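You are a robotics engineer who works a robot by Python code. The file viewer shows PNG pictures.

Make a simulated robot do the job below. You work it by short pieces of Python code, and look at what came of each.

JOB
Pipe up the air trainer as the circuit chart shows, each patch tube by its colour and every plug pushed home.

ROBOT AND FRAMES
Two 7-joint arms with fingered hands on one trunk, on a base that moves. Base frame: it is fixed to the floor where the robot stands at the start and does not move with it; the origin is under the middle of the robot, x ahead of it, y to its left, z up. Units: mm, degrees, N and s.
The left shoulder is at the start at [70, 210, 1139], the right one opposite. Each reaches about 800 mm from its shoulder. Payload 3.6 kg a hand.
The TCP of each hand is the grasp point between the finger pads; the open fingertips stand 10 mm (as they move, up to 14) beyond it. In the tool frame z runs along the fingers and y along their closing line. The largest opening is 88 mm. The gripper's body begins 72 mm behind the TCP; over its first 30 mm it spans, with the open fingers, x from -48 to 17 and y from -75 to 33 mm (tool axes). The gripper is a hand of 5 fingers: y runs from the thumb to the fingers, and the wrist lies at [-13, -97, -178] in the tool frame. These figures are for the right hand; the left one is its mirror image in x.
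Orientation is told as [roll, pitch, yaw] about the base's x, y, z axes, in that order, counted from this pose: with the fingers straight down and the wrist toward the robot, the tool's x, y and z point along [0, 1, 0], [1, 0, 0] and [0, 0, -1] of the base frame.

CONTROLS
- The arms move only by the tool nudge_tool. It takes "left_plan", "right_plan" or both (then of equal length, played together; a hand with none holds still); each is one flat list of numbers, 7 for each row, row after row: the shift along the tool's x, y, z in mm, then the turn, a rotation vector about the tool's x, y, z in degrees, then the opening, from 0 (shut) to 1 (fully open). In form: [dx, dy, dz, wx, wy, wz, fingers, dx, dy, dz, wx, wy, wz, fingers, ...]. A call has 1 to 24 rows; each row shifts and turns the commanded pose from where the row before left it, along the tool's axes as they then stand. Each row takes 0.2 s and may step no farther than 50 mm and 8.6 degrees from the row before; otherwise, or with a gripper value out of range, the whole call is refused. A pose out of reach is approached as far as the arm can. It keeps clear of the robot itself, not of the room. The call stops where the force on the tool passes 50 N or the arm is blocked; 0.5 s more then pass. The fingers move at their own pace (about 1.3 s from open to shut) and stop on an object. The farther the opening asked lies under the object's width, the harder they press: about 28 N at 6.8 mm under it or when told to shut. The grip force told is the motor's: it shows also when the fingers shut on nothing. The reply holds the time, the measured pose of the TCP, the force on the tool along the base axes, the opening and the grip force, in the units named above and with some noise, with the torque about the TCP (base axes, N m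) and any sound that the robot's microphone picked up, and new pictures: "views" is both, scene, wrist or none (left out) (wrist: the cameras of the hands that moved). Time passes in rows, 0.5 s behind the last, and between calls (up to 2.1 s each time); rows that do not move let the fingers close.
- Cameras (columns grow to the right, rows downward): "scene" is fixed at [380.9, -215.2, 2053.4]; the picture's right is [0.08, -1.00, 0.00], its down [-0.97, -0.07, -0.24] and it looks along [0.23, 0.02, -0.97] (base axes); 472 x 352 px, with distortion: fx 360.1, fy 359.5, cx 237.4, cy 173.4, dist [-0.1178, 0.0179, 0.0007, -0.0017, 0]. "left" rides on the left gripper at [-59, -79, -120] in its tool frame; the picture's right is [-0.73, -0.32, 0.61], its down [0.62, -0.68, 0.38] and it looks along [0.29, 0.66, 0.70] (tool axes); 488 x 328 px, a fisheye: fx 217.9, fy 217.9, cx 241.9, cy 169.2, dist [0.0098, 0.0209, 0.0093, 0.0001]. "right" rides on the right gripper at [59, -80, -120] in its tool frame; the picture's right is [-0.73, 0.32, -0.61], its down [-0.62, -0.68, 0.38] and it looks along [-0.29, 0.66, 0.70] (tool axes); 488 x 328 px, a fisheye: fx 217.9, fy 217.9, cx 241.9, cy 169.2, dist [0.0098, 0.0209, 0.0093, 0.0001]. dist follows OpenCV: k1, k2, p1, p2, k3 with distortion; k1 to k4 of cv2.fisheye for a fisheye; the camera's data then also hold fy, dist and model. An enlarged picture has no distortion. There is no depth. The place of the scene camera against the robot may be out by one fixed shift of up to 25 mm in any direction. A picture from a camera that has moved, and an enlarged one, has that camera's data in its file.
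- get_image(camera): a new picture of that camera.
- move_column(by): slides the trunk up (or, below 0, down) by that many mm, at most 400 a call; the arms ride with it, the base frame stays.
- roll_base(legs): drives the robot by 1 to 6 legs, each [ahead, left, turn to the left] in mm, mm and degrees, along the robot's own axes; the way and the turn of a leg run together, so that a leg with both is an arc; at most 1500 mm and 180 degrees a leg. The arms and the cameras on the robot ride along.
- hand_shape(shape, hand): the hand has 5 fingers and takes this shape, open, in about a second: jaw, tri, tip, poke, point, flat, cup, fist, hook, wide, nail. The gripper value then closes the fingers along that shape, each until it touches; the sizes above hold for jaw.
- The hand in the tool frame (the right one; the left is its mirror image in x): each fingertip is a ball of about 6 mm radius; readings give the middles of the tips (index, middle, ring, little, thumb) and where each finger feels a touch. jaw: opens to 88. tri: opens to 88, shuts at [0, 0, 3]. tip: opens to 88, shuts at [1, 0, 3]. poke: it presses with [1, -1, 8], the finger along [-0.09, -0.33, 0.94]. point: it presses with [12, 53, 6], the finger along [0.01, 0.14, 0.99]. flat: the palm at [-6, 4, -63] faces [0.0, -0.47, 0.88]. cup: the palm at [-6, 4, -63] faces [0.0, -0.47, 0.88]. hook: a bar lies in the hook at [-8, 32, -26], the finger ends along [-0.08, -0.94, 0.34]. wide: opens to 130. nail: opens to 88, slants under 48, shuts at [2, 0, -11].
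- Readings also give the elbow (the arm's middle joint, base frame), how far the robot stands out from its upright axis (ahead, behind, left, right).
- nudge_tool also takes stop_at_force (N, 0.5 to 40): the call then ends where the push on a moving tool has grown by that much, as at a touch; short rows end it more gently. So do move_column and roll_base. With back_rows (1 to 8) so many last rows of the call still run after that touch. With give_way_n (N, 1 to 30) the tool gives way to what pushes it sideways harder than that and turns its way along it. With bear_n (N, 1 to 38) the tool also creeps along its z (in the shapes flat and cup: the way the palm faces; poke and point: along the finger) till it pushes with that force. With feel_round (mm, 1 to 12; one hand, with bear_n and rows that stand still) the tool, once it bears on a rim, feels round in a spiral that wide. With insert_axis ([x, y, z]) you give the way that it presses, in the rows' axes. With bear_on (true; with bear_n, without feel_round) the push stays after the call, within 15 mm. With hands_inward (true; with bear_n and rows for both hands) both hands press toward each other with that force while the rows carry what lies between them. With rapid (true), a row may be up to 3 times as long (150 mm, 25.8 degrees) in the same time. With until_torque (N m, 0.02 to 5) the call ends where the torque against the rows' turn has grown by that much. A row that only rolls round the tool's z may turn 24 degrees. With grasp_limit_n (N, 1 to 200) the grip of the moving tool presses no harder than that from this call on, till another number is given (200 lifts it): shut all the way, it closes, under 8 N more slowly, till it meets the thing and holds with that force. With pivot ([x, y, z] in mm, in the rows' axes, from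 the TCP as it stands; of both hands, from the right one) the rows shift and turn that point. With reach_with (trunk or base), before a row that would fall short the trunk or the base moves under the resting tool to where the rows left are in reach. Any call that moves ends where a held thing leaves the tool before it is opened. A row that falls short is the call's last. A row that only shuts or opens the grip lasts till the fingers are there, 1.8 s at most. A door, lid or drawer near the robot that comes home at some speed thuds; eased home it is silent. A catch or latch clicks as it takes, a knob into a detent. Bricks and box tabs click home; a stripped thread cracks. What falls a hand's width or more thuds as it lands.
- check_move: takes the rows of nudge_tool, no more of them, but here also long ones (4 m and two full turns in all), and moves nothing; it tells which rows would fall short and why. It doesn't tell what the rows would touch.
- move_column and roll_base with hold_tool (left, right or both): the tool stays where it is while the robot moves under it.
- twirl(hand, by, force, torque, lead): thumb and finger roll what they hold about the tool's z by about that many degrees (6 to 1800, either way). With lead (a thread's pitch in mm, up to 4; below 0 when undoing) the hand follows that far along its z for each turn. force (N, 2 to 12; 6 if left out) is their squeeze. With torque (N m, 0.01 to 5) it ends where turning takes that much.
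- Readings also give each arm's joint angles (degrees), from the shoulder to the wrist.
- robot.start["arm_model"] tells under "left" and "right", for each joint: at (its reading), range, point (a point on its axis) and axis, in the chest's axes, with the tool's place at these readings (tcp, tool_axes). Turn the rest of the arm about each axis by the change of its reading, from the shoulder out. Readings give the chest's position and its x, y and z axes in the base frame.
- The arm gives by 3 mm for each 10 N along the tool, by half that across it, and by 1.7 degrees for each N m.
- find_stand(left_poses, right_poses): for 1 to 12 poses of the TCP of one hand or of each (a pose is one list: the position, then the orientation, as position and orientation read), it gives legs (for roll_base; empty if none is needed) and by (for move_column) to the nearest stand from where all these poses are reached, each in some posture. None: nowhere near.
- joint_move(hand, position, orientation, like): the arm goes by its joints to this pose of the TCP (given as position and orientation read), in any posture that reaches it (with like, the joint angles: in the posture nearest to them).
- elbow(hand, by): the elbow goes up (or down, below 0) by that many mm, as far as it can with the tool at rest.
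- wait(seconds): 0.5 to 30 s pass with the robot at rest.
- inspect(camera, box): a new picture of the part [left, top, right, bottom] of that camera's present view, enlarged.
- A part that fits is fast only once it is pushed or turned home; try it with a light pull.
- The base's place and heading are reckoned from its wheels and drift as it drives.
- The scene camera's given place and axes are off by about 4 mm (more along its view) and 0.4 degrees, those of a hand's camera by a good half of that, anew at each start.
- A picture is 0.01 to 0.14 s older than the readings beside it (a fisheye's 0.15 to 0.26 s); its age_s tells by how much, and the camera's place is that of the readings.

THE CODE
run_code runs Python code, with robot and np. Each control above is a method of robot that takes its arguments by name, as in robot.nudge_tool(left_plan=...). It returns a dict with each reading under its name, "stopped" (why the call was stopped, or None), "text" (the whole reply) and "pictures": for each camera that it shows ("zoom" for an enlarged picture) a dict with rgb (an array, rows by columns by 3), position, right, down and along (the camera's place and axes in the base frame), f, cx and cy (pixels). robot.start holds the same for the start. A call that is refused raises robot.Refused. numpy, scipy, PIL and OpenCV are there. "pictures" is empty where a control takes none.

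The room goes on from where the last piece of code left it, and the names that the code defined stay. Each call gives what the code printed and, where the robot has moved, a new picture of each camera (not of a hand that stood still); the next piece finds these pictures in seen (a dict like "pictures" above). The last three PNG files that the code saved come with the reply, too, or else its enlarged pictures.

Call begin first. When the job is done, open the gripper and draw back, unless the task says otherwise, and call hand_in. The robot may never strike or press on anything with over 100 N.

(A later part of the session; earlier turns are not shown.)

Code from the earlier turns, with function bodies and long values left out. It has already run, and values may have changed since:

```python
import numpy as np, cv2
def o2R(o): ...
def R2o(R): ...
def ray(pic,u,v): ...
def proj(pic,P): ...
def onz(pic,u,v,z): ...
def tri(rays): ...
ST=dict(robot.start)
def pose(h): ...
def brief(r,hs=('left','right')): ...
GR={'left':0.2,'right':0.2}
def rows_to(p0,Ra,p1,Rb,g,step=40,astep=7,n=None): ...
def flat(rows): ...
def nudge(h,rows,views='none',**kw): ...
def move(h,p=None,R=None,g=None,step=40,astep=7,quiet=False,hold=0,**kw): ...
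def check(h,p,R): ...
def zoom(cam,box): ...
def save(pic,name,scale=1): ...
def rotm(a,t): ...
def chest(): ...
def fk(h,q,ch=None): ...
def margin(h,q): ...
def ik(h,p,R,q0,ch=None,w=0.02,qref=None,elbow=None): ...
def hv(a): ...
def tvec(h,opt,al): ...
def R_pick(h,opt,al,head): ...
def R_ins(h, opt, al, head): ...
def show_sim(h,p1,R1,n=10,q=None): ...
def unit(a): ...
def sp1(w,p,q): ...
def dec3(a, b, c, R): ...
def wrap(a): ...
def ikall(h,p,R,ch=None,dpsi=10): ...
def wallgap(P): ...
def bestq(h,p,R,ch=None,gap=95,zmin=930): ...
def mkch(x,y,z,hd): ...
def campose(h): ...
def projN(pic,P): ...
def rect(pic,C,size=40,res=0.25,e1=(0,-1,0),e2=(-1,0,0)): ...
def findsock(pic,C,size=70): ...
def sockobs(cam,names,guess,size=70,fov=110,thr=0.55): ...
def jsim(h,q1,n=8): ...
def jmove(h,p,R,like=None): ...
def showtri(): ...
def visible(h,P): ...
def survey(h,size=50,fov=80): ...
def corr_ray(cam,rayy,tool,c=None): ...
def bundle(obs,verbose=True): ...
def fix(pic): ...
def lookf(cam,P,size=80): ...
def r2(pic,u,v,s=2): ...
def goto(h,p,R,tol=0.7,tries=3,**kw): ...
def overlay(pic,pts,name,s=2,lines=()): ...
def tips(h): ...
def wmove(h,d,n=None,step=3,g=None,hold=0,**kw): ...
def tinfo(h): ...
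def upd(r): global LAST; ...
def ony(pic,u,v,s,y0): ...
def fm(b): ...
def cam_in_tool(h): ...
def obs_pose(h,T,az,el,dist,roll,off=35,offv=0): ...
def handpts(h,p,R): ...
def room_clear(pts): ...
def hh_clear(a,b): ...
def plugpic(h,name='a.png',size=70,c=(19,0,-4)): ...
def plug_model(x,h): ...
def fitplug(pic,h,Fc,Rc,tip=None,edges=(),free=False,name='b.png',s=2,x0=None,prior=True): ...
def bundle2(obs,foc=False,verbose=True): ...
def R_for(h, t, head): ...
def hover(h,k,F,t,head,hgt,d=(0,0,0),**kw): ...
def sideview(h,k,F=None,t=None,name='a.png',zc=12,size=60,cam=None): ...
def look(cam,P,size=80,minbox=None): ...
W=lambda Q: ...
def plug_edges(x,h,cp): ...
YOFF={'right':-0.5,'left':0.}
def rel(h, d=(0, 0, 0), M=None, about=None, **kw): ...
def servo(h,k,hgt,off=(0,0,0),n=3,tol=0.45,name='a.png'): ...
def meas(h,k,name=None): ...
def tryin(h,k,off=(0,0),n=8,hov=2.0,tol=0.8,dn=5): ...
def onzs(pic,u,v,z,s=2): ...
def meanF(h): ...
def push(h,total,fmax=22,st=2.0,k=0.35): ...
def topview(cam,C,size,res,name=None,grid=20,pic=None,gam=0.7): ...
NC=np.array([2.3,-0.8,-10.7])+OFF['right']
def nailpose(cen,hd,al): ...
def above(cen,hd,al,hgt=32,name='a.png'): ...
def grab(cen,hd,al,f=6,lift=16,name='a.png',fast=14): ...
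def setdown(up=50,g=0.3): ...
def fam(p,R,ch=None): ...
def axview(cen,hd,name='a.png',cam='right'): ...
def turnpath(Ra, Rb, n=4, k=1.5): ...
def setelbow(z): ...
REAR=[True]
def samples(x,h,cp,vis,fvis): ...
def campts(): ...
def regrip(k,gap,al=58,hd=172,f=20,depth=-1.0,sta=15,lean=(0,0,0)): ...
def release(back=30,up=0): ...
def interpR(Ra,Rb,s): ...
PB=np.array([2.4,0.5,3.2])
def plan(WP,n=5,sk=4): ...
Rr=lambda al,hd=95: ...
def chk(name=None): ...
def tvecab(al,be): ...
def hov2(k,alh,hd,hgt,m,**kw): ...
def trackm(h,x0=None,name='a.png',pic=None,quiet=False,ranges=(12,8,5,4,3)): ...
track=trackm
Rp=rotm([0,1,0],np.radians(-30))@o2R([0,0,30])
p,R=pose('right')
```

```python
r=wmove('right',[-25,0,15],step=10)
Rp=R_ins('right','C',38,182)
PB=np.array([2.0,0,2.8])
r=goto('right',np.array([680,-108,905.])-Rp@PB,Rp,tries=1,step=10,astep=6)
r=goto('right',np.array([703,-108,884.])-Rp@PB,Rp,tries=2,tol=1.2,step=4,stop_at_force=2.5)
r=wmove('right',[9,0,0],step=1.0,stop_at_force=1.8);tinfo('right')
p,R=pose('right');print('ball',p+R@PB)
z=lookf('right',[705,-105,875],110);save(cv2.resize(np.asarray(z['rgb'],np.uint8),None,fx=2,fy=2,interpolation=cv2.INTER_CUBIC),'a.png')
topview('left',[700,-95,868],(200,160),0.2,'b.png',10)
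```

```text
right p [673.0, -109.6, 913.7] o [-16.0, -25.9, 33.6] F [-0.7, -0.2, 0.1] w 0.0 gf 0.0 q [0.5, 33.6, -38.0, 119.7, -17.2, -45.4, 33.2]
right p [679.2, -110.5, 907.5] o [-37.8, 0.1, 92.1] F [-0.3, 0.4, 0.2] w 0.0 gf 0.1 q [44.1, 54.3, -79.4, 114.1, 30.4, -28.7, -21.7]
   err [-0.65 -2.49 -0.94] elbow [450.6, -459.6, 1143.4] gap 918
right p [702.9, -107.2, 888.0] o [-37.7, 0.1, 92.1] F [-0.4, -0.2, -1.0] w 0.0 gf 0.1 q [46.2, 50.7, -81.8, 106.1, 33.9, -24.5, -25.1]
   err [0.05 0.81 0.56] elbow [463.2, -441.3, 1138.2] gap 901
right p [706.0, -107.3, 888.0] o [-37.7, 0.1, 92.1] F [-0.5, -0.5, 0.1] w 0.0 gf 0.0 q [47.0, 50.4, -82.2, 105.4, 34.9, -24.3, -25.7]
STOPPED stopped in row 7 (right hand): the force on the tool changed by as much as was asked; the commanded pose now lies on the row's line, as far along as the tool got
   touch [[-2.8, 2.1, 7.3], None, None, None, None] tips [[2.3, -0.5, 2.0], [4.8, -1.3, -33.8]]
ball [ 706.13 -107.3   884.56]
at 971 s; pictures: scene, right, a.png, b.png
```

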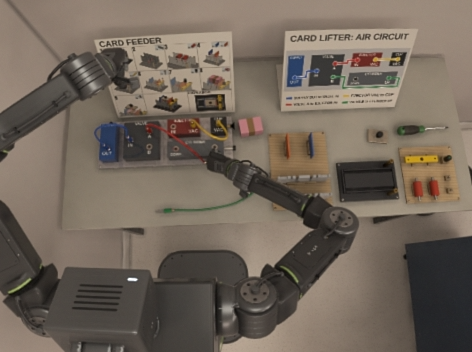

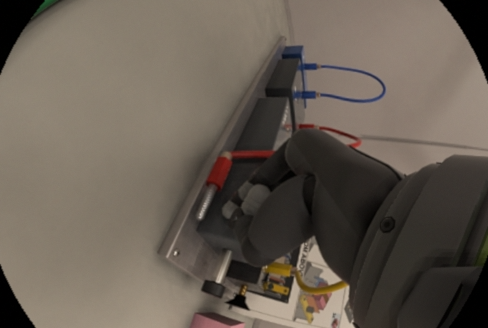

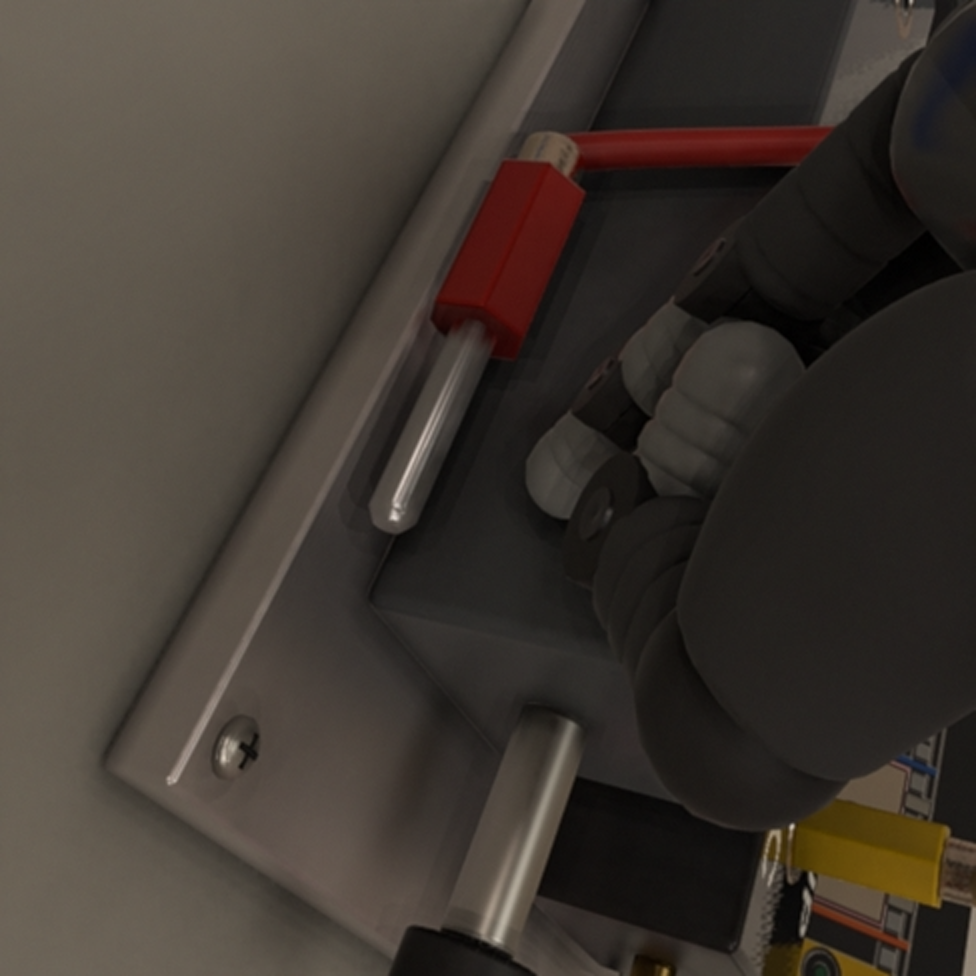

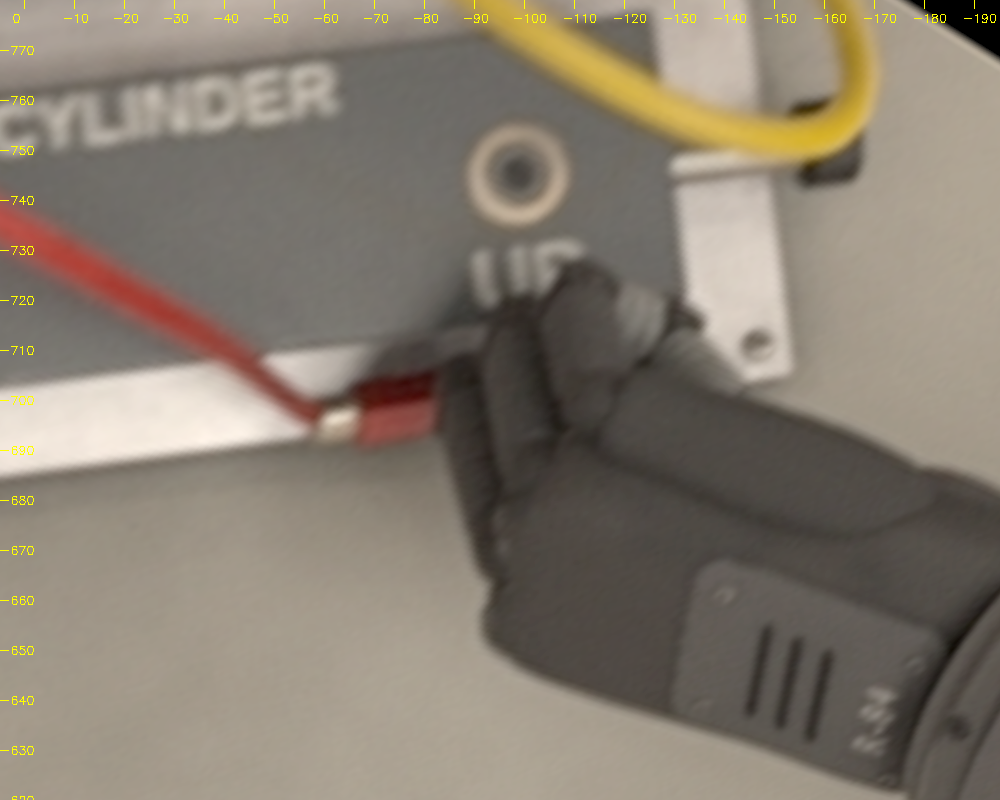

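```python
r=wmove('right',[-0.5,0,0],n=1)
r=wmove('right',[0,0,-15],step=1.2,stop_at_force=2.2);tinfo('right')
p,R=pose('right');b=p+R@PB;print('ball',b)
if r['stopped']: wmove('right',[0,0,0.6],n=1)
r=wmove('right',[-16,1,0],step=1.6,stop_at_force=4);tinfo('right')
p,R=pose('right');b=p+R@PB;print('ball',b)
z=lookf('right',[690,-95,865],130);save(cv2.resize(np.asarray(z['rgb'],np.uint8),None,fx=2,fy=2,interpolation=cv2.INTER_CUBIC),'a.png')
topview('left',[690,-90,862],(200,160),0.2,'b.png',10)
```

```text
right p [706.0, -107.6, 888.3] o [-37.7, 0.1, 92.1] F [0.3, -0.3, 0.4] w 0.0 gf 0.1 q [46.8, 50.4, -82.0, 105.6, 34.7, -24.5, -25.5]
right p [707.0, -107.5, 873.4] o [-37.7, 0.1, 92.1] F [0.4, -0.6, 1.5] w 0.0 gf 0.1 q [45.4, 49.3, -82.1, 103.1, 33.6, -22.7, -25.8]
   touch [[5.8, 0.0, 3.4], None, None, None, None] tips [[2.3, -0.5, 2.0], [4.8, -1.3, -33.8]]
ball [ 707.13 -107.5   869.96]
right p [691.0, -105.3, 873.8] o [-37.7, 0.1, 92.1] F [-0.4, 0.5, 0.1] w 0.0 gf 0.0 q [42.3, 50.2, -80.0, 106.2, 29.8, -24.5, -23.6]
   touch None tips [[3.4, -2.1, 2.2], [4.8, -3.3, -33.4]]
ball [ 691.13 -105.3   870.36]
at 978 s; pictures: scene, right, a.png, b.png
```

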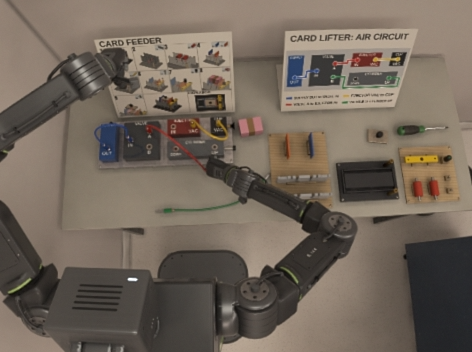

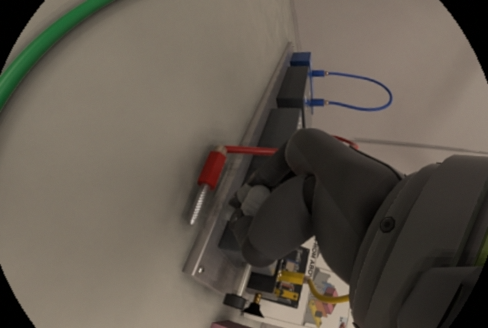

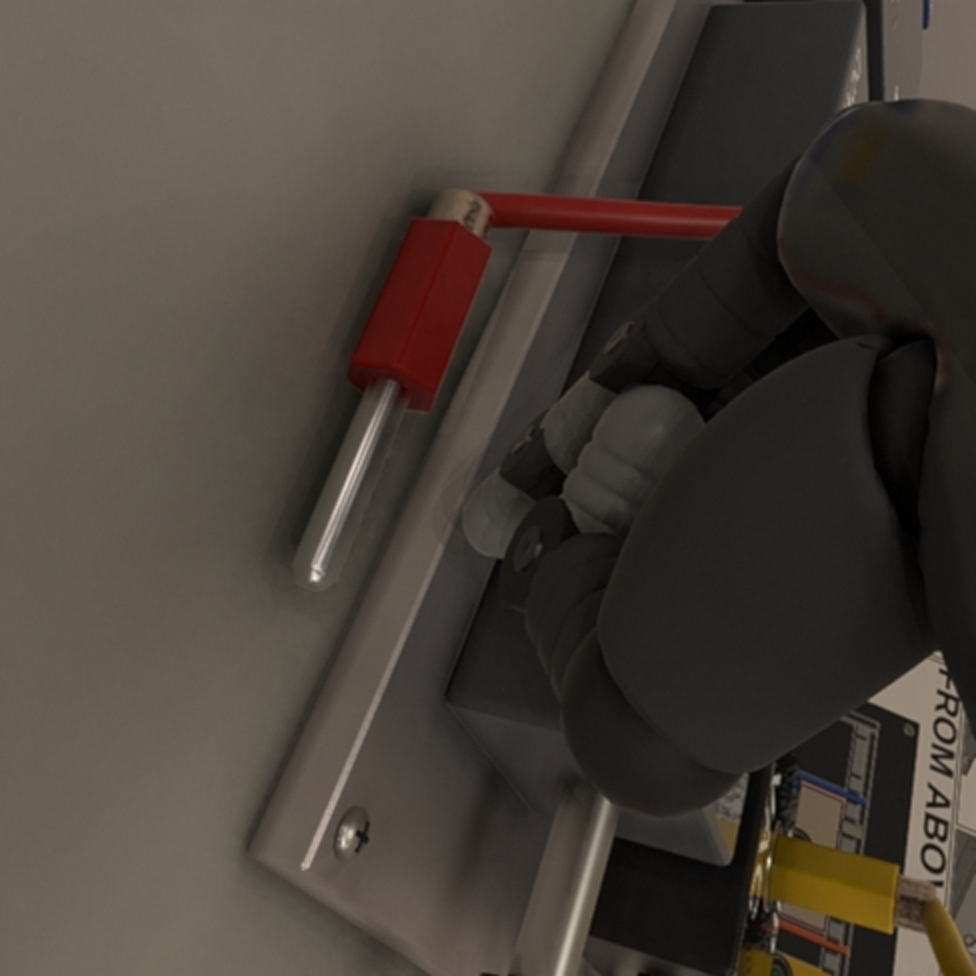

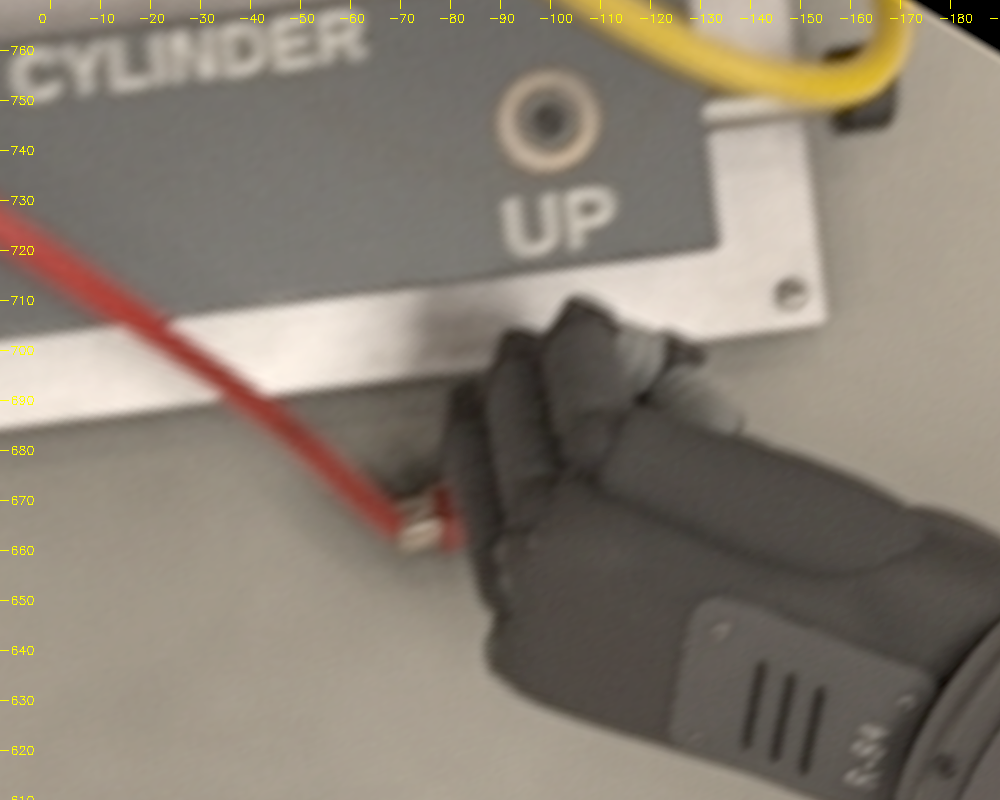

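```python
r=wmove('right',[-5,-8,25],step=8)
Rp=rotm([0,1,0],np.radians(-26))@o2R([0,0,38]);PB=np.array([2.4,0.2,3.0])
r=goto('right',np.array([683,-120,885.])-Rp@PB,Rp,tries=2,tol=1.2,step=8,astep=6)
topview('right',[675,-100,857],(140,100),0.14,'a.png',10)
```

```text
right p [685.3, -115.5, 898.9] o [-37.7, 0.1, 92.1] F [-0.1, -0.1, -0.4] w 0.0 gf 0.1 q [44.1, 53.8, -79.8, 111.4, 31.8, -26.5, -23.5]
right p [681.9, -122.1, 888.2] o [-17.1, -20.3, 40.9] F [-0.3, -0.2, 0.4] w 0.0 gf 0.0 q [5.6, 38.2, -40.4, 114.5, -4.2, -40.9, 24.7]
   err [-0.97 -0.09 -0.08] elbow [347.5, -410.9, 1032.9] gap 858
at 982 s; pictures: scene, right, a.png
```

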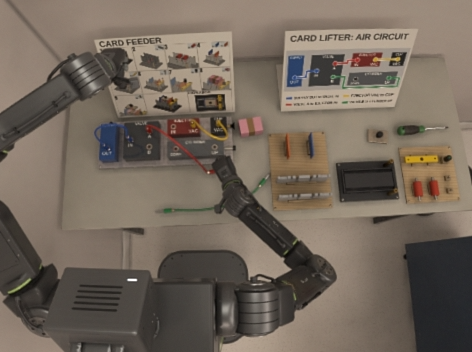

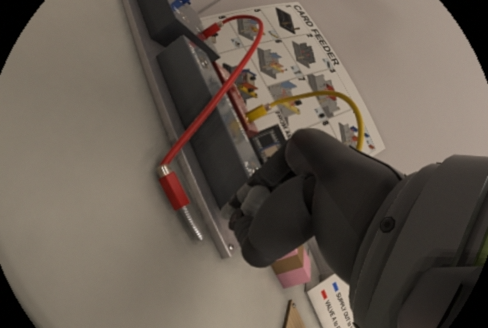

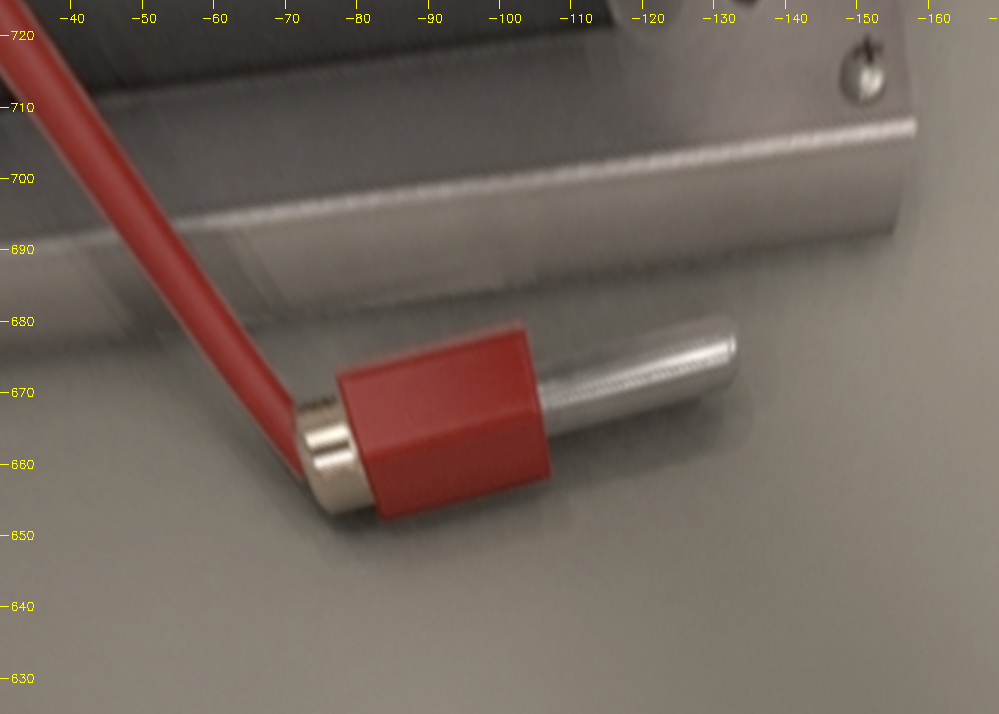

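```python
goto('right',np.array([686,-120,872.])-Rp@PB,Rp,tries=2,tol=1.0,step=6)
r=wmove('right',[0,0,-14],step=1.7,stop_at_force=2.5);tinfo('right')
p,R=pose('right');b=p+R@PB;print('ball',b)
if b[2]<861:
    if r['stopped']: wmove('right',[0,0,1.0])
    c=np.array([659,-74,b[2]]);rows=[];prev=b
    for a in np.arange(292,228,-6):
        q=c+np.array([-4,-3,0])*(292-a)/60+50*hv(a);rows.append(list(R.T@(q-prev))+[0,0,0,1.0]);prev=q
    r=nudge('right',rows,stop_at_force=4);brief(r,('right',));tinfo('right')
    p,R=pose('right');print('ball',p+R@PB)
    r=wmove('right',[2,-4,0],n=1);r=wmove('right',[0,-25,80],step=15)
topview('right',[640,-90,857],(160,120),0.16,'a.png',10)
topview('left',[640,-90,857],(200,160),0.2,'b.png',10)
```

```text
right p [685.7, -122.4, 875.2] o [-16.5, -20.3, 40.9] F [-0.7, 0.2, -0.5] w 0.0 gf 0.1 q [5.5, 37.3, -40.5, 111.6, -4.6, -38.5, 24.8]
   err [-0.17 -0.39 -0.08] elbow [346.9, -408.6, 1032.1] gap 856
right p [686.2, -121.5, 861.0] o [-16.5, -20.4, 40.9] F [-0.5, 0.5, -0.3] w 0.0 gf 0.1 q [4.9, 36.0, -40.5, 109.0, -6.1, -36.2, 25.0]
   touch None tips [[2.1, -3.5, 2.2], [4.8, -3.3, -33.4]]
ball [ 686.33 -119.47  857.73]
right p [625.7, -118.6, 861.6] o [-16.5, -20.4, 40.8] F [-0.1, 0.4, 0.6] w 0.0 gf 0.1 q [-6.1, 36.8, -38.9, 118.1, -15.4, -38.5, 28.6]
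   touch None tips [[2.1, -3.5, 2.2], [4.8, -3.3, -33.4]]
ball [ 625.83 -116.57  858.33]
right p [627.0, -122.9, 861.3] o [-16.5, -20.4, 40.9] F [0.3, 0.1, -0.3] w 0.0 gf 0.1 q [-6.0, 37.5, -38.6, 118.0, -14.9, -38.0, 28.7]
right p [626.9, -148.2, 941.2] o [-16.5, -20.5, 40.8] F [-0.6, 0.3, -0.9] w 0.0 gf 0.1 q [-3.9, 47.5, -34.6, 132.7, -3.6, -47.9, 27.5]
at 991 s; pictures: scene, right, a.png, b.png
```

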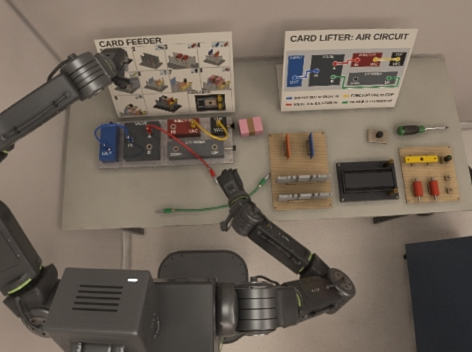

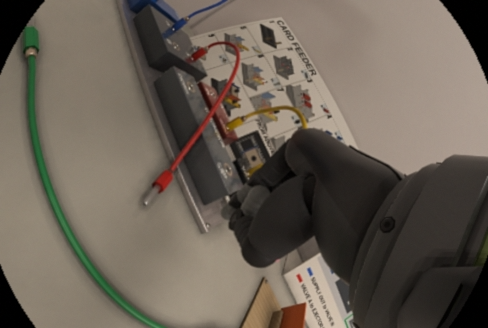

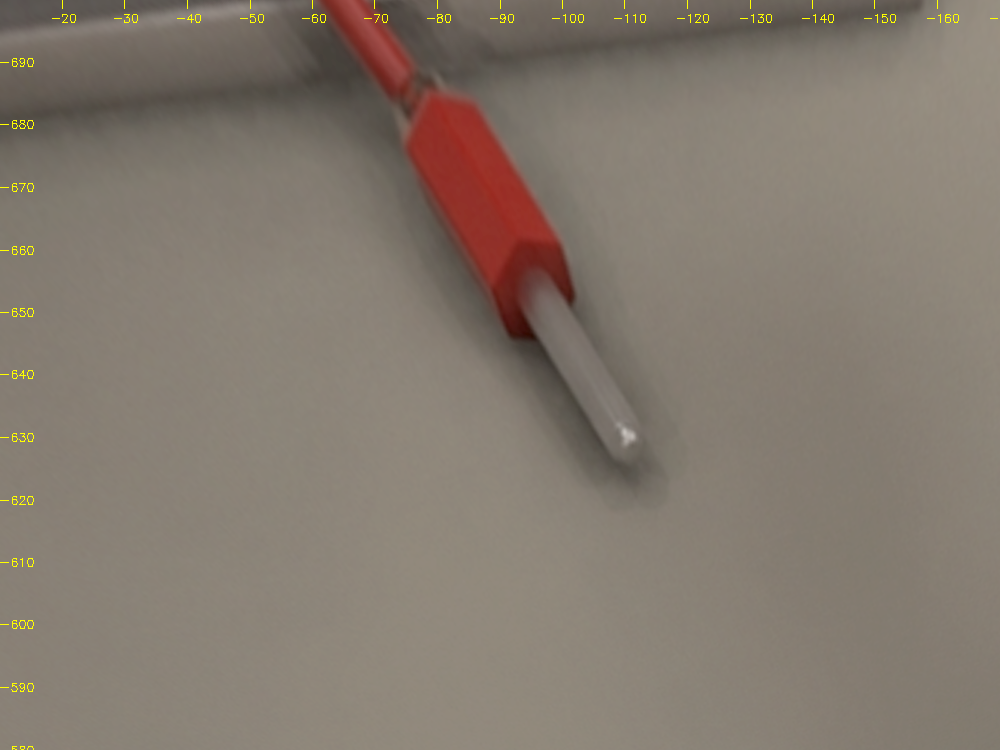

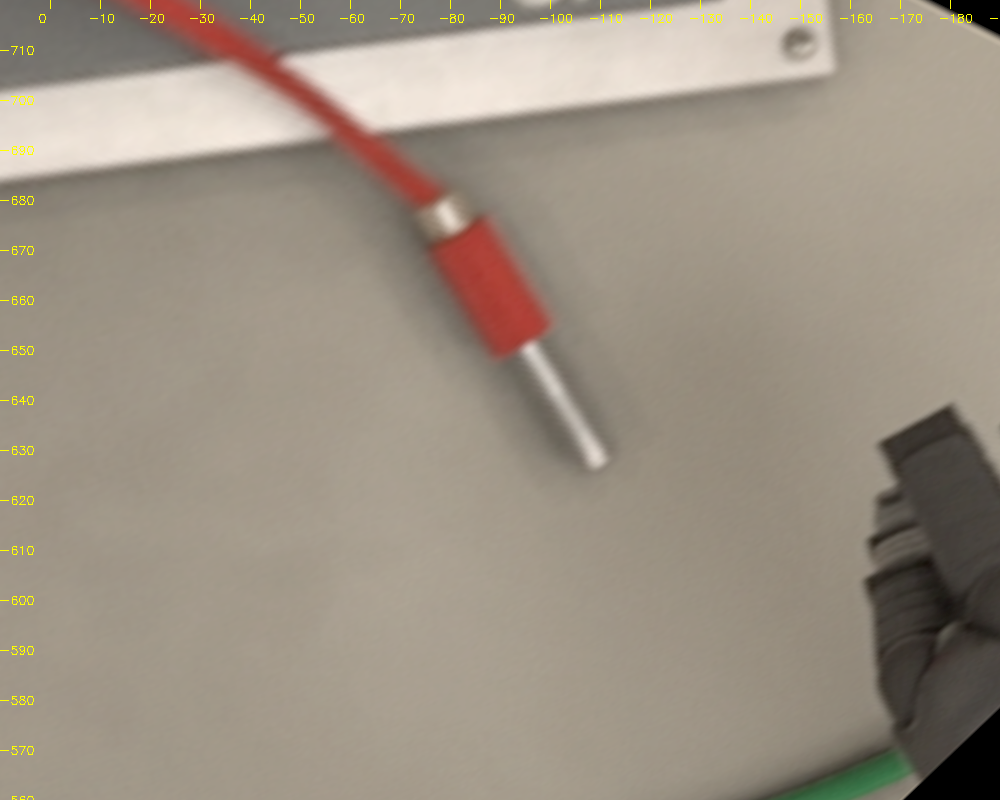

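```python
r=upd(robot.hand_shape(shape='nail',hand='right'));GR['right']=0.25
cb=np.array([652.5,-94.5,857])+16*hv(211.5)
p1,R1=nailpose(cb,211,88)
p,R=pose('right')
r=move('right',[635,-125,925],interpR(R,R1,0.5),step=15,astep=6)
setelbow(1130)
r=move('right',[632,-108,915],R1,step=15,astep=6)
setelbow(1190)
z=above(cb,211,88,name='a.png')
```

```text
right p [635.0, -125.3, 924.8] o [-10.9, -6.8, 80.6] F [0.7, 0.3, 0.2] w 22.1 gf 0.1 q [35.4, 57.5, -62.9, 116.7, 65.7, -39.0, -28.5]
   err [ 0.  -0.3 -0.2] ang 0.14
   elbow [427.3, -473.2, 1139.3] [35.4, 57.5, -62.9, 116.7, 65.7, -39.0, -28.5]
right p [632.0, -106.2, 915.1] o [2.0, 0.0, 121.0] F [-1.1, -0.3, 0.0] w 22.1 gf 0.2 q [54.6, 41.1, -74.4, 92.4, 99.6, -71.0, -73.7]
   err [0.  1.8 0.1] ang 0.0
   elbow [527.9, -403.1, 1185.7] [66.7, 42.3, -91.4, 92.7, 109.3, -61.9, -76.1]
right p [639.4, -101.5, 880.2] o [1.9, -0.1, 120.9] F [0.7, 0.0, 0.7] w 22.1 gf 0.1 q [64.0, 38.1, -92.8, 84.8, 109.9, -60.1, -81.1]
   err [-1.77 -0.61  0.01] elbow [534.3, -386.3, 1167.4] gap 854
at 1000 s; pictures: scene, right, a.png
```

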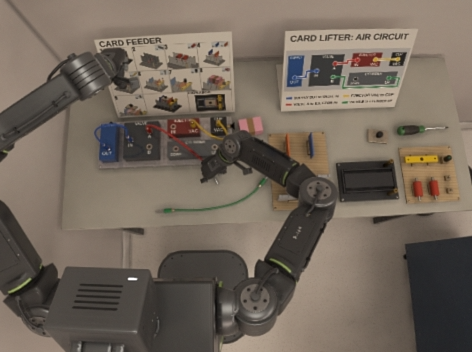

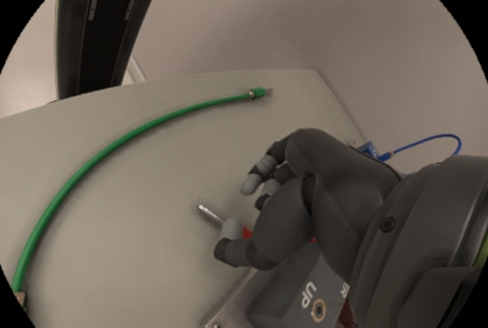

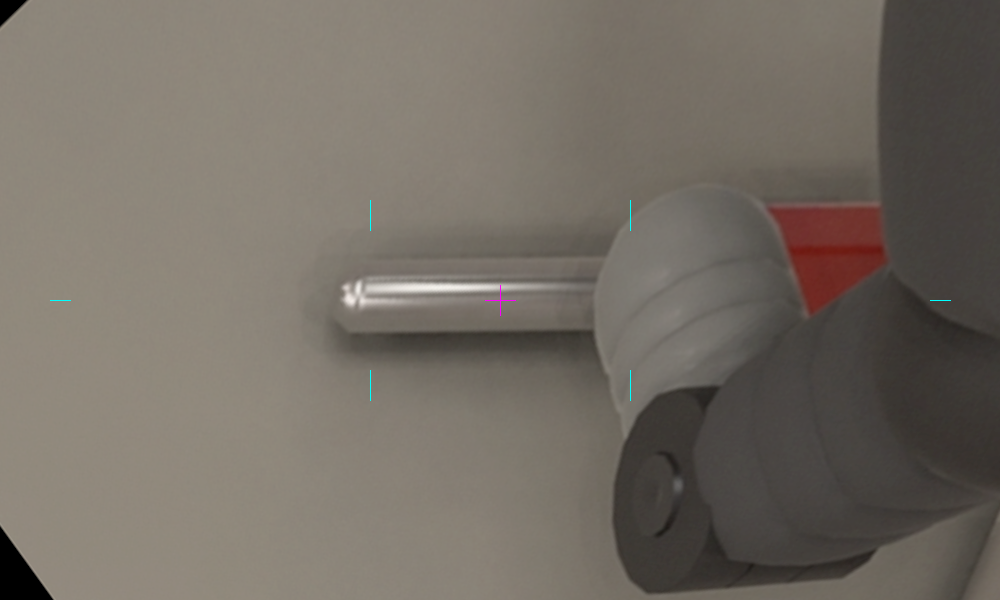

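```python
plugpic.__defaults__=('a.png',70,(19,0,-4));REAR[0]=True;YOFF['right']=0.3
cb=cb+2*hv(211)+0.4*hv(121)
ok=grab(cb,211,88,f=6,lift=3,name='b.png')
if ok and ST['right_grip_width']>0.5:
    r=wmove('right',32*hv(165),step=5,hold=1);tinfo('right')
    setdown(32,g=0.25)
    GR['right']=0.3
    cb2=cb-29*hv(211)+32*hv(165)
    z=above(cb2,212,82,name='a.png');print(cb2)
    topview('left',[680,-30,857],(320,240),0.32,'c.png',20)
```

```text
right p [639.1, -102.6, 860.1] o [2.2, 0.4, 120.9] F [-0.2, 0.6, -1.6] w 22.1 gf 0.0 q [62.1, 37.2, -92.9, 82.5, 109.3, -59.5, -82.8]
   err [-0.15 -1.02 -2.09] elbow [527.2, -379.8, 1157.1] gap 847
right p [639.2, -102.9, 846.5] o [2.2, 0.3, 121.1] F [0.4, 0.7, 1.4] w 21.8 gf 0.1 q [60.2, 35.7, -92.5, 79.7, 108.9, -59.1, -84.6]
STOPPED stopped in row 16 (right hand): the force on the tool changed by as much as was asked; the commanded pose now lies on the row's line, as far along as the tool got
   touch [[4.8, 14.0, -4.3], None, None, None, None] tips [[1.4, 17.9, -9.3], [0.9, -18.5, -10.6]]
   vs plan [-0.05 -1.32 -1.69]
right p [638.3, -102.1, 844.7] o [2.2, 0.3, 121.1] F [-1.8, -0.1, 4.1] w 2.9 gf 5.5 q [60.0, 35.7, -92.4, 79.5, 108.8, -59.0, -84.7]
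   touch [[3.5, 3.5, -9.1], None, None, None, [2.0, -5.6, -11.0]] tips [[3.6, 3.8, -10.7], [1.8, -10.0, -12.9]]
right p [639.2, -103.2, 846.1] o [2.2, 0.4, 121.0] F [0.8, -1.1, -0.4] w 0.8 gf 5.3 q [60.1, 35.9, -92.4, 80.1, 108.6, -59.0, -84.3]
   touch [[3.0, 0.5, -10.7], None, None, None, [2.7, -5.4, -11.4]] tips [[4.7, 5.2, -9.8], [1.8, -10.0, -12.9]]
right p [608.0, -93.4, 846.1] o [2.2, 0.4, 121.0] F [0.3, -0.3, 0.4] w 0.8 gf 6.1 q [59.2, 38.1, -93.7, 87.9, 104.8, -55.5, -78.5]
   touch [[2.8, 0.5, -11.0], None, None, None, [2.5, -5.5, -10.1]] tips [[3.3, 4.9, -9.9], [2.0, -10.1, -11.4]]
right p [608.1, -93.8, 845.7] o [2.2, 0.4, 121.0] F [0.4, -0.1, -0.6] w 1.3 gf 6.4 q [59.1, 38.1, -93.6, 87.8, 104.8, -55.6, -78.6]
STOPPED stopped in row 3 (right hand): the force on the tool changed by as much as was asked; the commanded pose now lies on the row's line, as far along as the tool got
right p [608.0, -93.8, 846.0] o [2.2, 0.4, 121.0] F [0.7, -0.4, 0.8] w 22.5 gf 0.0 q [59.1, 38.1, -93.6, 87.8, 104.8, -55.6, -78.6]
right p [607.9, -95.3, 879.1] o [2.2, 0.4, 121.0] F [-0.1, 0.3, 0.1] w 22.6 gf 0.1 q [61.8, 40.4, -92.3, 92.8, 104.6, -57.8, -74.7]
right p [634.2, -78.9, 879.9] o [8.0, -0.1, 121.9] F [0.3, 0.5, 0.0] w 26.2 gf 0.1 q [63.1, 32.2, -91.0, 79.8, 109.8, -66.4, -77.4]
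   err [ 1.83 -0.09 -0.03] elbow [543.6, -356.0, 1156.0] gap 825
[630.89 -80.33 857.  ]
at 1017 s; pictures: scene, right, b.png, a.png, c.png
```

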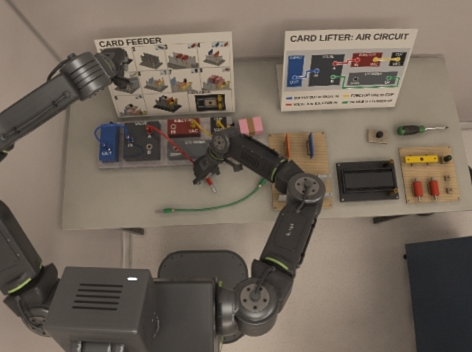

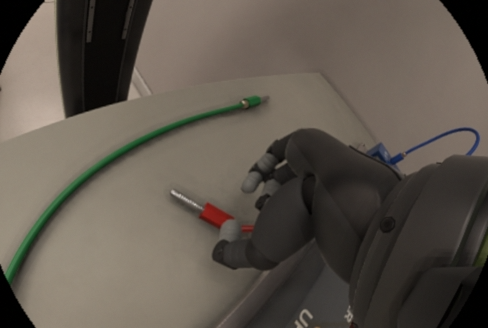

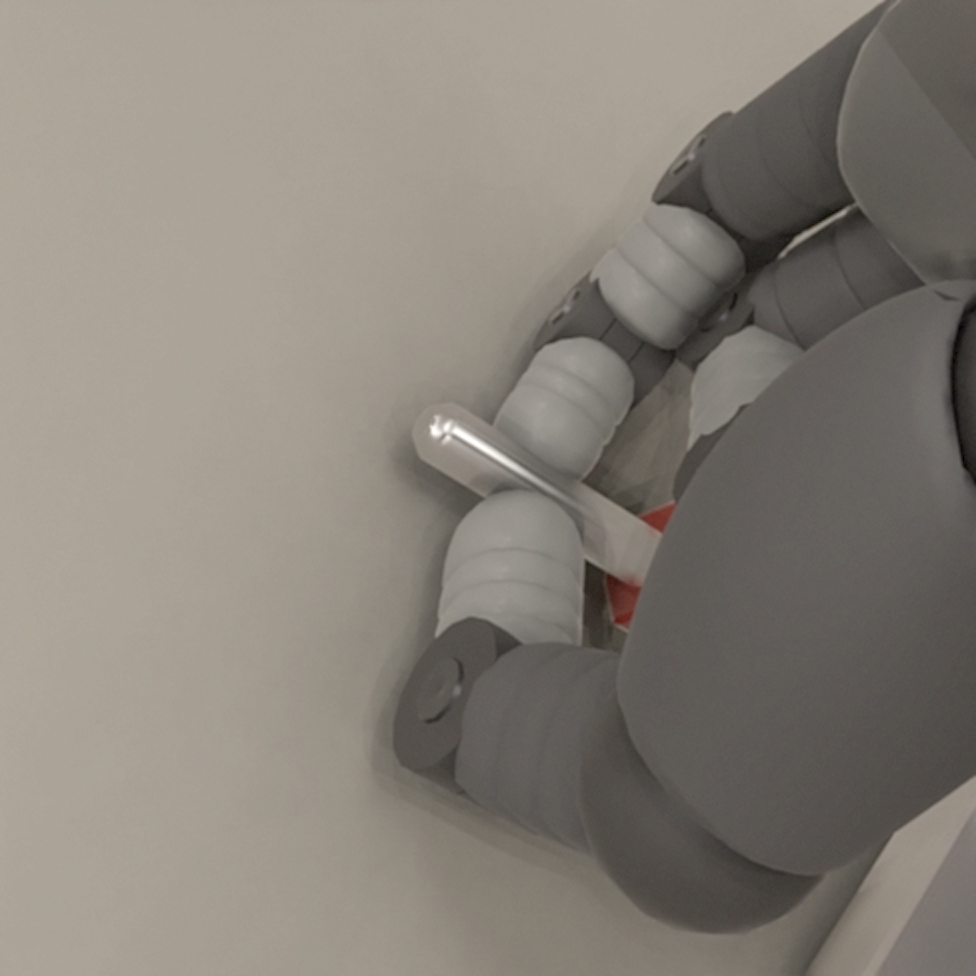

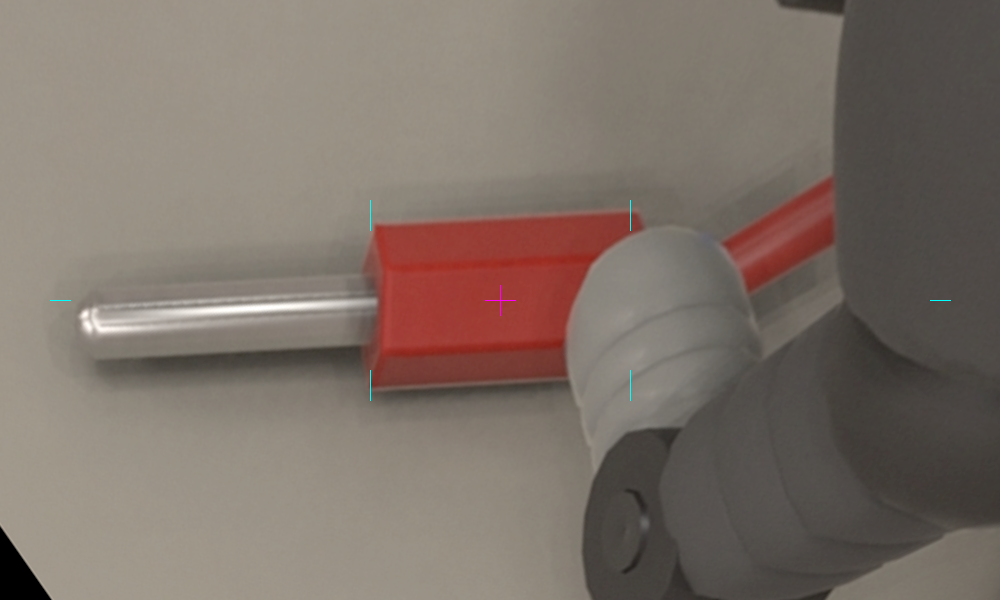

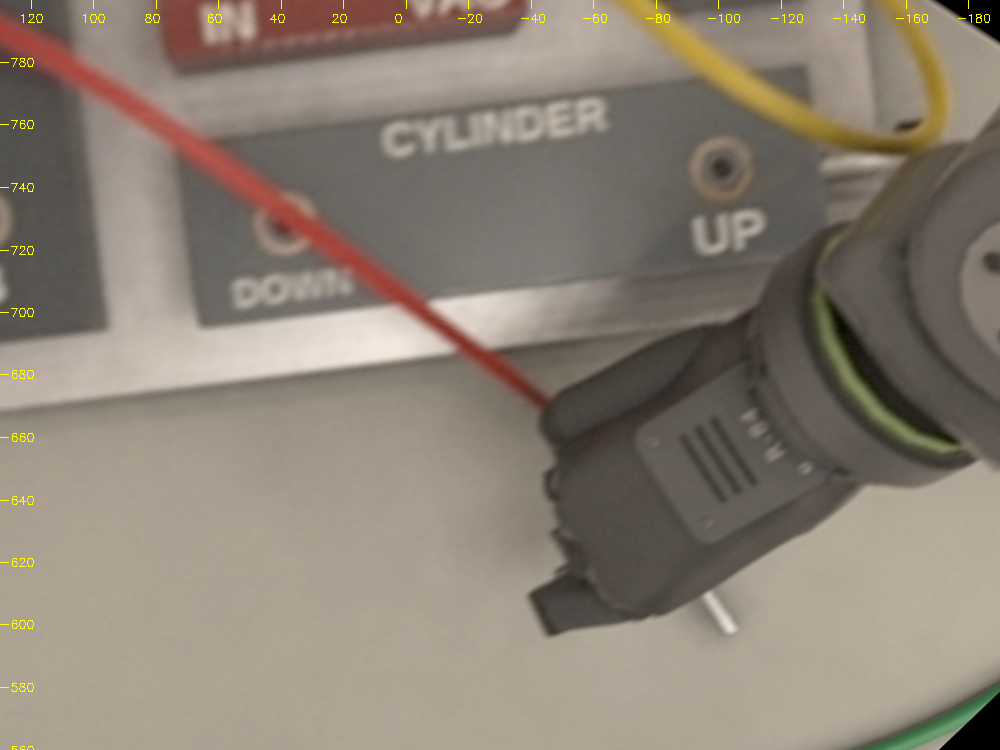

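```python
ok=grab(cb2-0.3*hv(212)-0.3*hv(122),214,78,f=6.5,lift=16,name='b.png')
m=track('right',[17,-1.8,-7,77,0,12],name='a.png')
p,R=pose('right');t=m['t'];F=m['F']
Rt=R_for('right',t,176)
WP=[(p+[8,14,55],interpR(R,Rt,0.08)),(np.array([685,-20,965.]),interpR(R,Rt,0.35)),(np.array([740,20,992.]),interpR(R,Rt,0.68)),(np.array([800,50,995.]),Rt)]
plan(WP,n=4,sk=6)
```

```text
right p [630.5, -79.2, 861.6] o [11.9, 0.0, 123.8] F [0.9, -0.7, 0.4] w 26.2 gf 0.0 q [61.8, 28.2, -91.5, 72.7, 110.8, -70.4, -80.3]
   err [-1.7   0.02 -0.2 ] elbow [545.2, -335.5, 1147.8] gap 804
right p [633.6, -80.0, 844.4] o [11.8, 0.0, 123.8] F [-0.7, 0.3, 1.3] w 26.4 gf 0.1 q [61.2, 26.4, -92.9, 68.6, 111.8, -69.5, -83.3]
STOPPED stopped in row 15 (right hand): the force on the tool changed by as much as was asked; the commanded pose now lies on the row's line, as far along as the tool got
   touch [[-3.1, 14.9, -5.1], None, None, None, None] tips [[1.2, 19.0, -10.3], [0.9, -20.1, -12.7]]
   vs plan [ 1.4  -0.78 -3.4 ]
right p [634.1, -80.7, 844.9] o [11.8, 0.1, 123.9] F [1.0, -1.3, 3.6] w 8.6 gf 5.9 q [61.1, 26.3, -92.9, 68.7, 111.7, -69.4, -83.2]
   touch [[2.4, 5.1, -11.5], None, None, None, [1.3, -9.3, -7.9]] tips [[2.7, 7.8, -10.5], [2.0, -14.0, -11.7]]
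right p [633.2, -80.4, 859.4] o [11.8, 0.0, 123.9] F [0.4, -0.2, -0.1] w 7.2 gf 2.5 q [62.2, 27.8, -92.4, 71.7, 111.5, -70.0, -81.2]
   touch [[2.9, 3.9, -11.1], None, None, None, [2.2, -9.9, -8.2]] tips [[2.7, 7.8, -10.5], [0.5, -14.3, -11.2]]
   plug x [ 17.39  -4.46 -10.95  82.41  -7.2    7.44] score 0.56 tip [46.89 -8.21 -7.02] ym -2.7
every row is in reach

[641.2 -66.4 914.4] [  4.35   1.94 120.94] cam [ 636.49 -161.86 1049.58] wrist [ 710.65 -130.82 1094.09]
    4 [ 53.  31. -70.  86.  94. -77. -69.] [ 524. -355. 1126.]
    24 [  76.   32. -105.   86.  118.  -57.  -75.] [ 563. -355. 1212.]
    10 [  95.   22. -137.   86.  152.  -42.  -95.] [ 586. -309. 1291.]
[685. -20. 965.] [-21.45   5.36 109.54] cam [ 610.6  -125.63 1068.52] wrist [ 662.03 -113.74 1143.74]
    4 [ 36.  24. -44. 102.  60. -76. -62.] [ 482. -331. 1064.]
    26 [ 59.  36. -75. 102.  74. -54. -52.] [ 530. -375. 1153.]
    35 [  87.   35. -112.  102.   88.  -31.  -47.] [ 566. -366. 1258.]
    5 [ 107.   21. -141.  102.  129.   -8.  -69.] [ 580. -305. 1349.]
[740.  20. 992.] [-53.1    2.32  95.37] cam [ 608.19  -75.63 1021.85] wrist [ 614.69  -84.37 1113.1 ]
    17 [ 13.  -3. -21. 107.  22. -63. -87.] [ 378. -207.  992.]
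    5 [   9.  -18.   -9.  107.   17.  -69. -104.] [ 349. -136. 1002.]
    31 [ 31.  23. -49. 107.  25. -50. -51.] [ 461. -324. 1044.]
    37 [ 55.  33. -80. 107.  19. -40. -19.] [ 525. -362. 1132.]
    14 [  97.   22. -132.  107.   -8.  -36.   50.] [ 586. -307. 1301.]
[800.  50. 995.] [-82.41  -7.2   85.04] cam [658.6  -15.66 939.3 ] wrist [ 617.22  -35.32 1018.96]
    19 [ 13.  -4. -28.  87.  -5. -13. -71.] [ 376. -199.  993.]
    6 [   8.  -16.  -14.   87. -145.   17.   52.] [ 346. -143.  999.]
    38 [ 32.  16. -60.  87. -49. -29.   4.] [ 462. -283. 1035.]
    19 [  52.   21.  -89.   87.  133.   45. -152.] [ 527. -301. 1103.]
    21 [  73.   16. -118.   87.  142.   59. -132.] [ 574. -274. 1182.]
    3 [  88.    3. -143.   87.  155.   70. -112.] [ 590. -210. 1252.]
at 1025 s; pictures: scene, right, b.png, a.png
```

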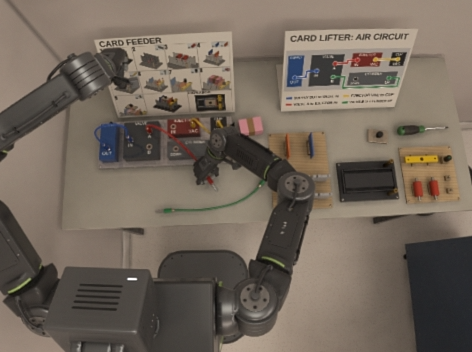

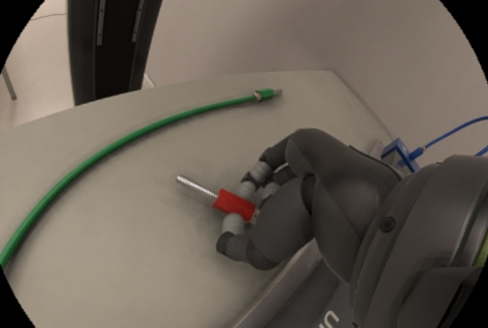

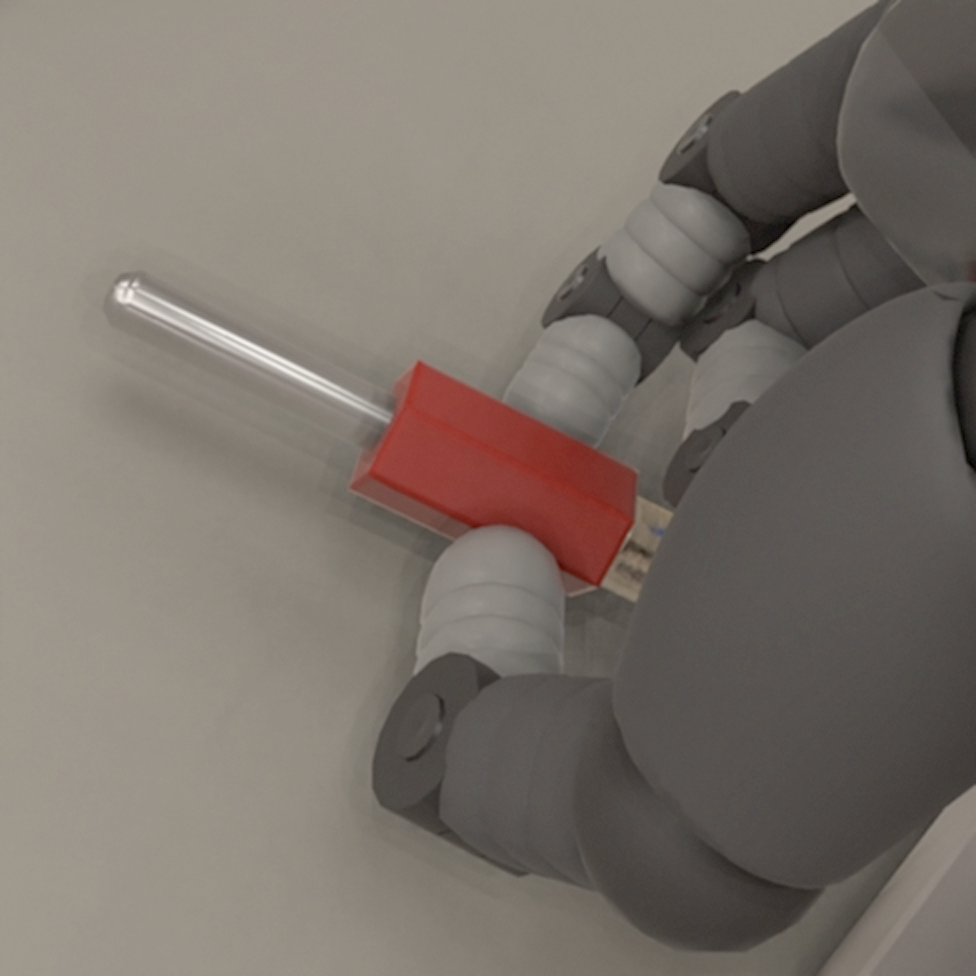

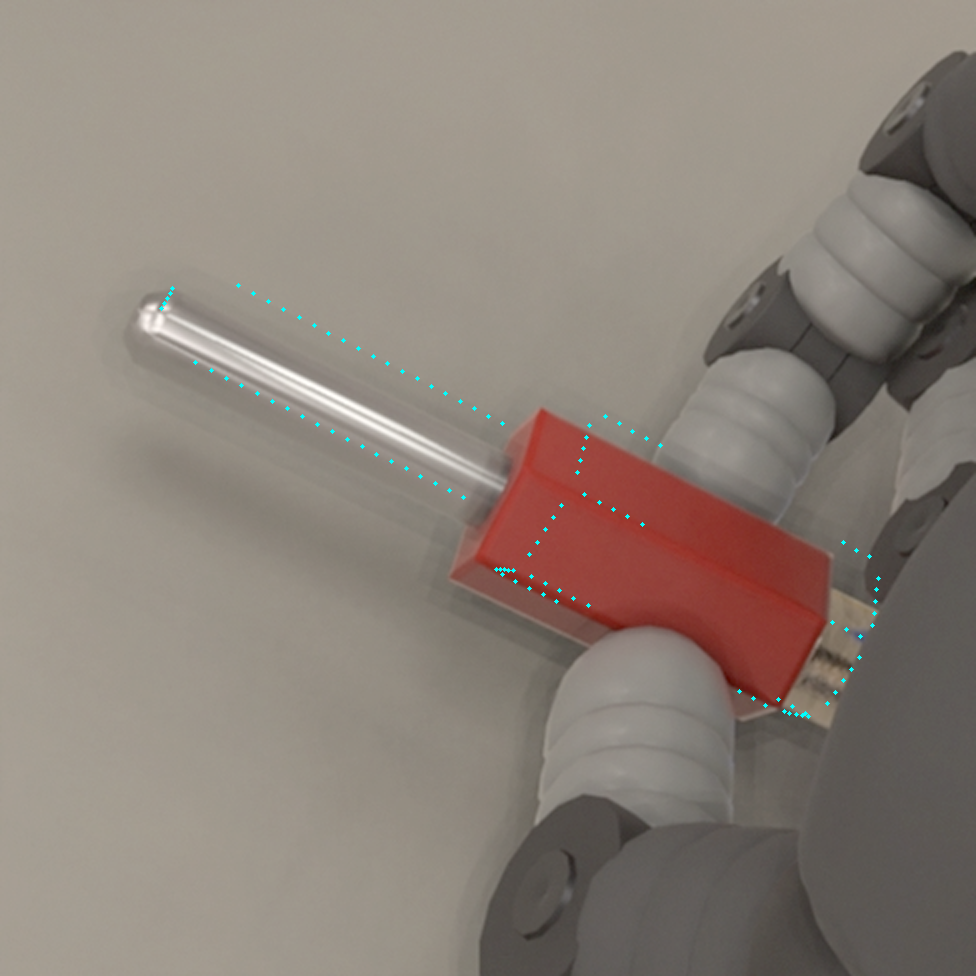

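```python
r=wmove('right',[0,0,0],n=1,hold=2);tinfo('right')
if r['right_grip_force' if 'right_grip_force' in r else [k for k in r if 'right' in k and 'grip' in k and 'width' not in k][0]]<5:
    setdown(26,g=0.3)
    cb3=pose('right')[0]+pose('right')[1]@NC;cb3[2]=857;print(cb3)
    axview(cb3,214,'a.png')
```

```text
right p [633.3, -80.4, 859.3] o [11.8, 0.0, 123.9] F [-0.1, -0.1, 0.3] w 7.2 gf 3.0 q [62.2, 27.7, -92.4, 71.7, 111.6, -70.0, -81.2]
   touch [[2.9, 5.0, -10.6], None, None, None, [1.6, -10.1, -8.5]] tips [[2.7, 7.8, -10.5], [0.5, -14.3, -11.2]]
Traceback (most recent call last):
  File "code184", line 2, in <module>
    if r['right_grip_force' if 'right_grip_force' in r else [k for k in r if 'right' in k and 'grip' in k and 'width' not in k][0]]<5:
                                                            ~~~~~~~~~~~~~~~~~~~~~~~~~~~~~~~~~~~~~~~~~~~~~~~~~~~~~~~~~~~~~~~~~~~^^^
IndexError: list index out of range
at 1026 s; pictures: scene
```

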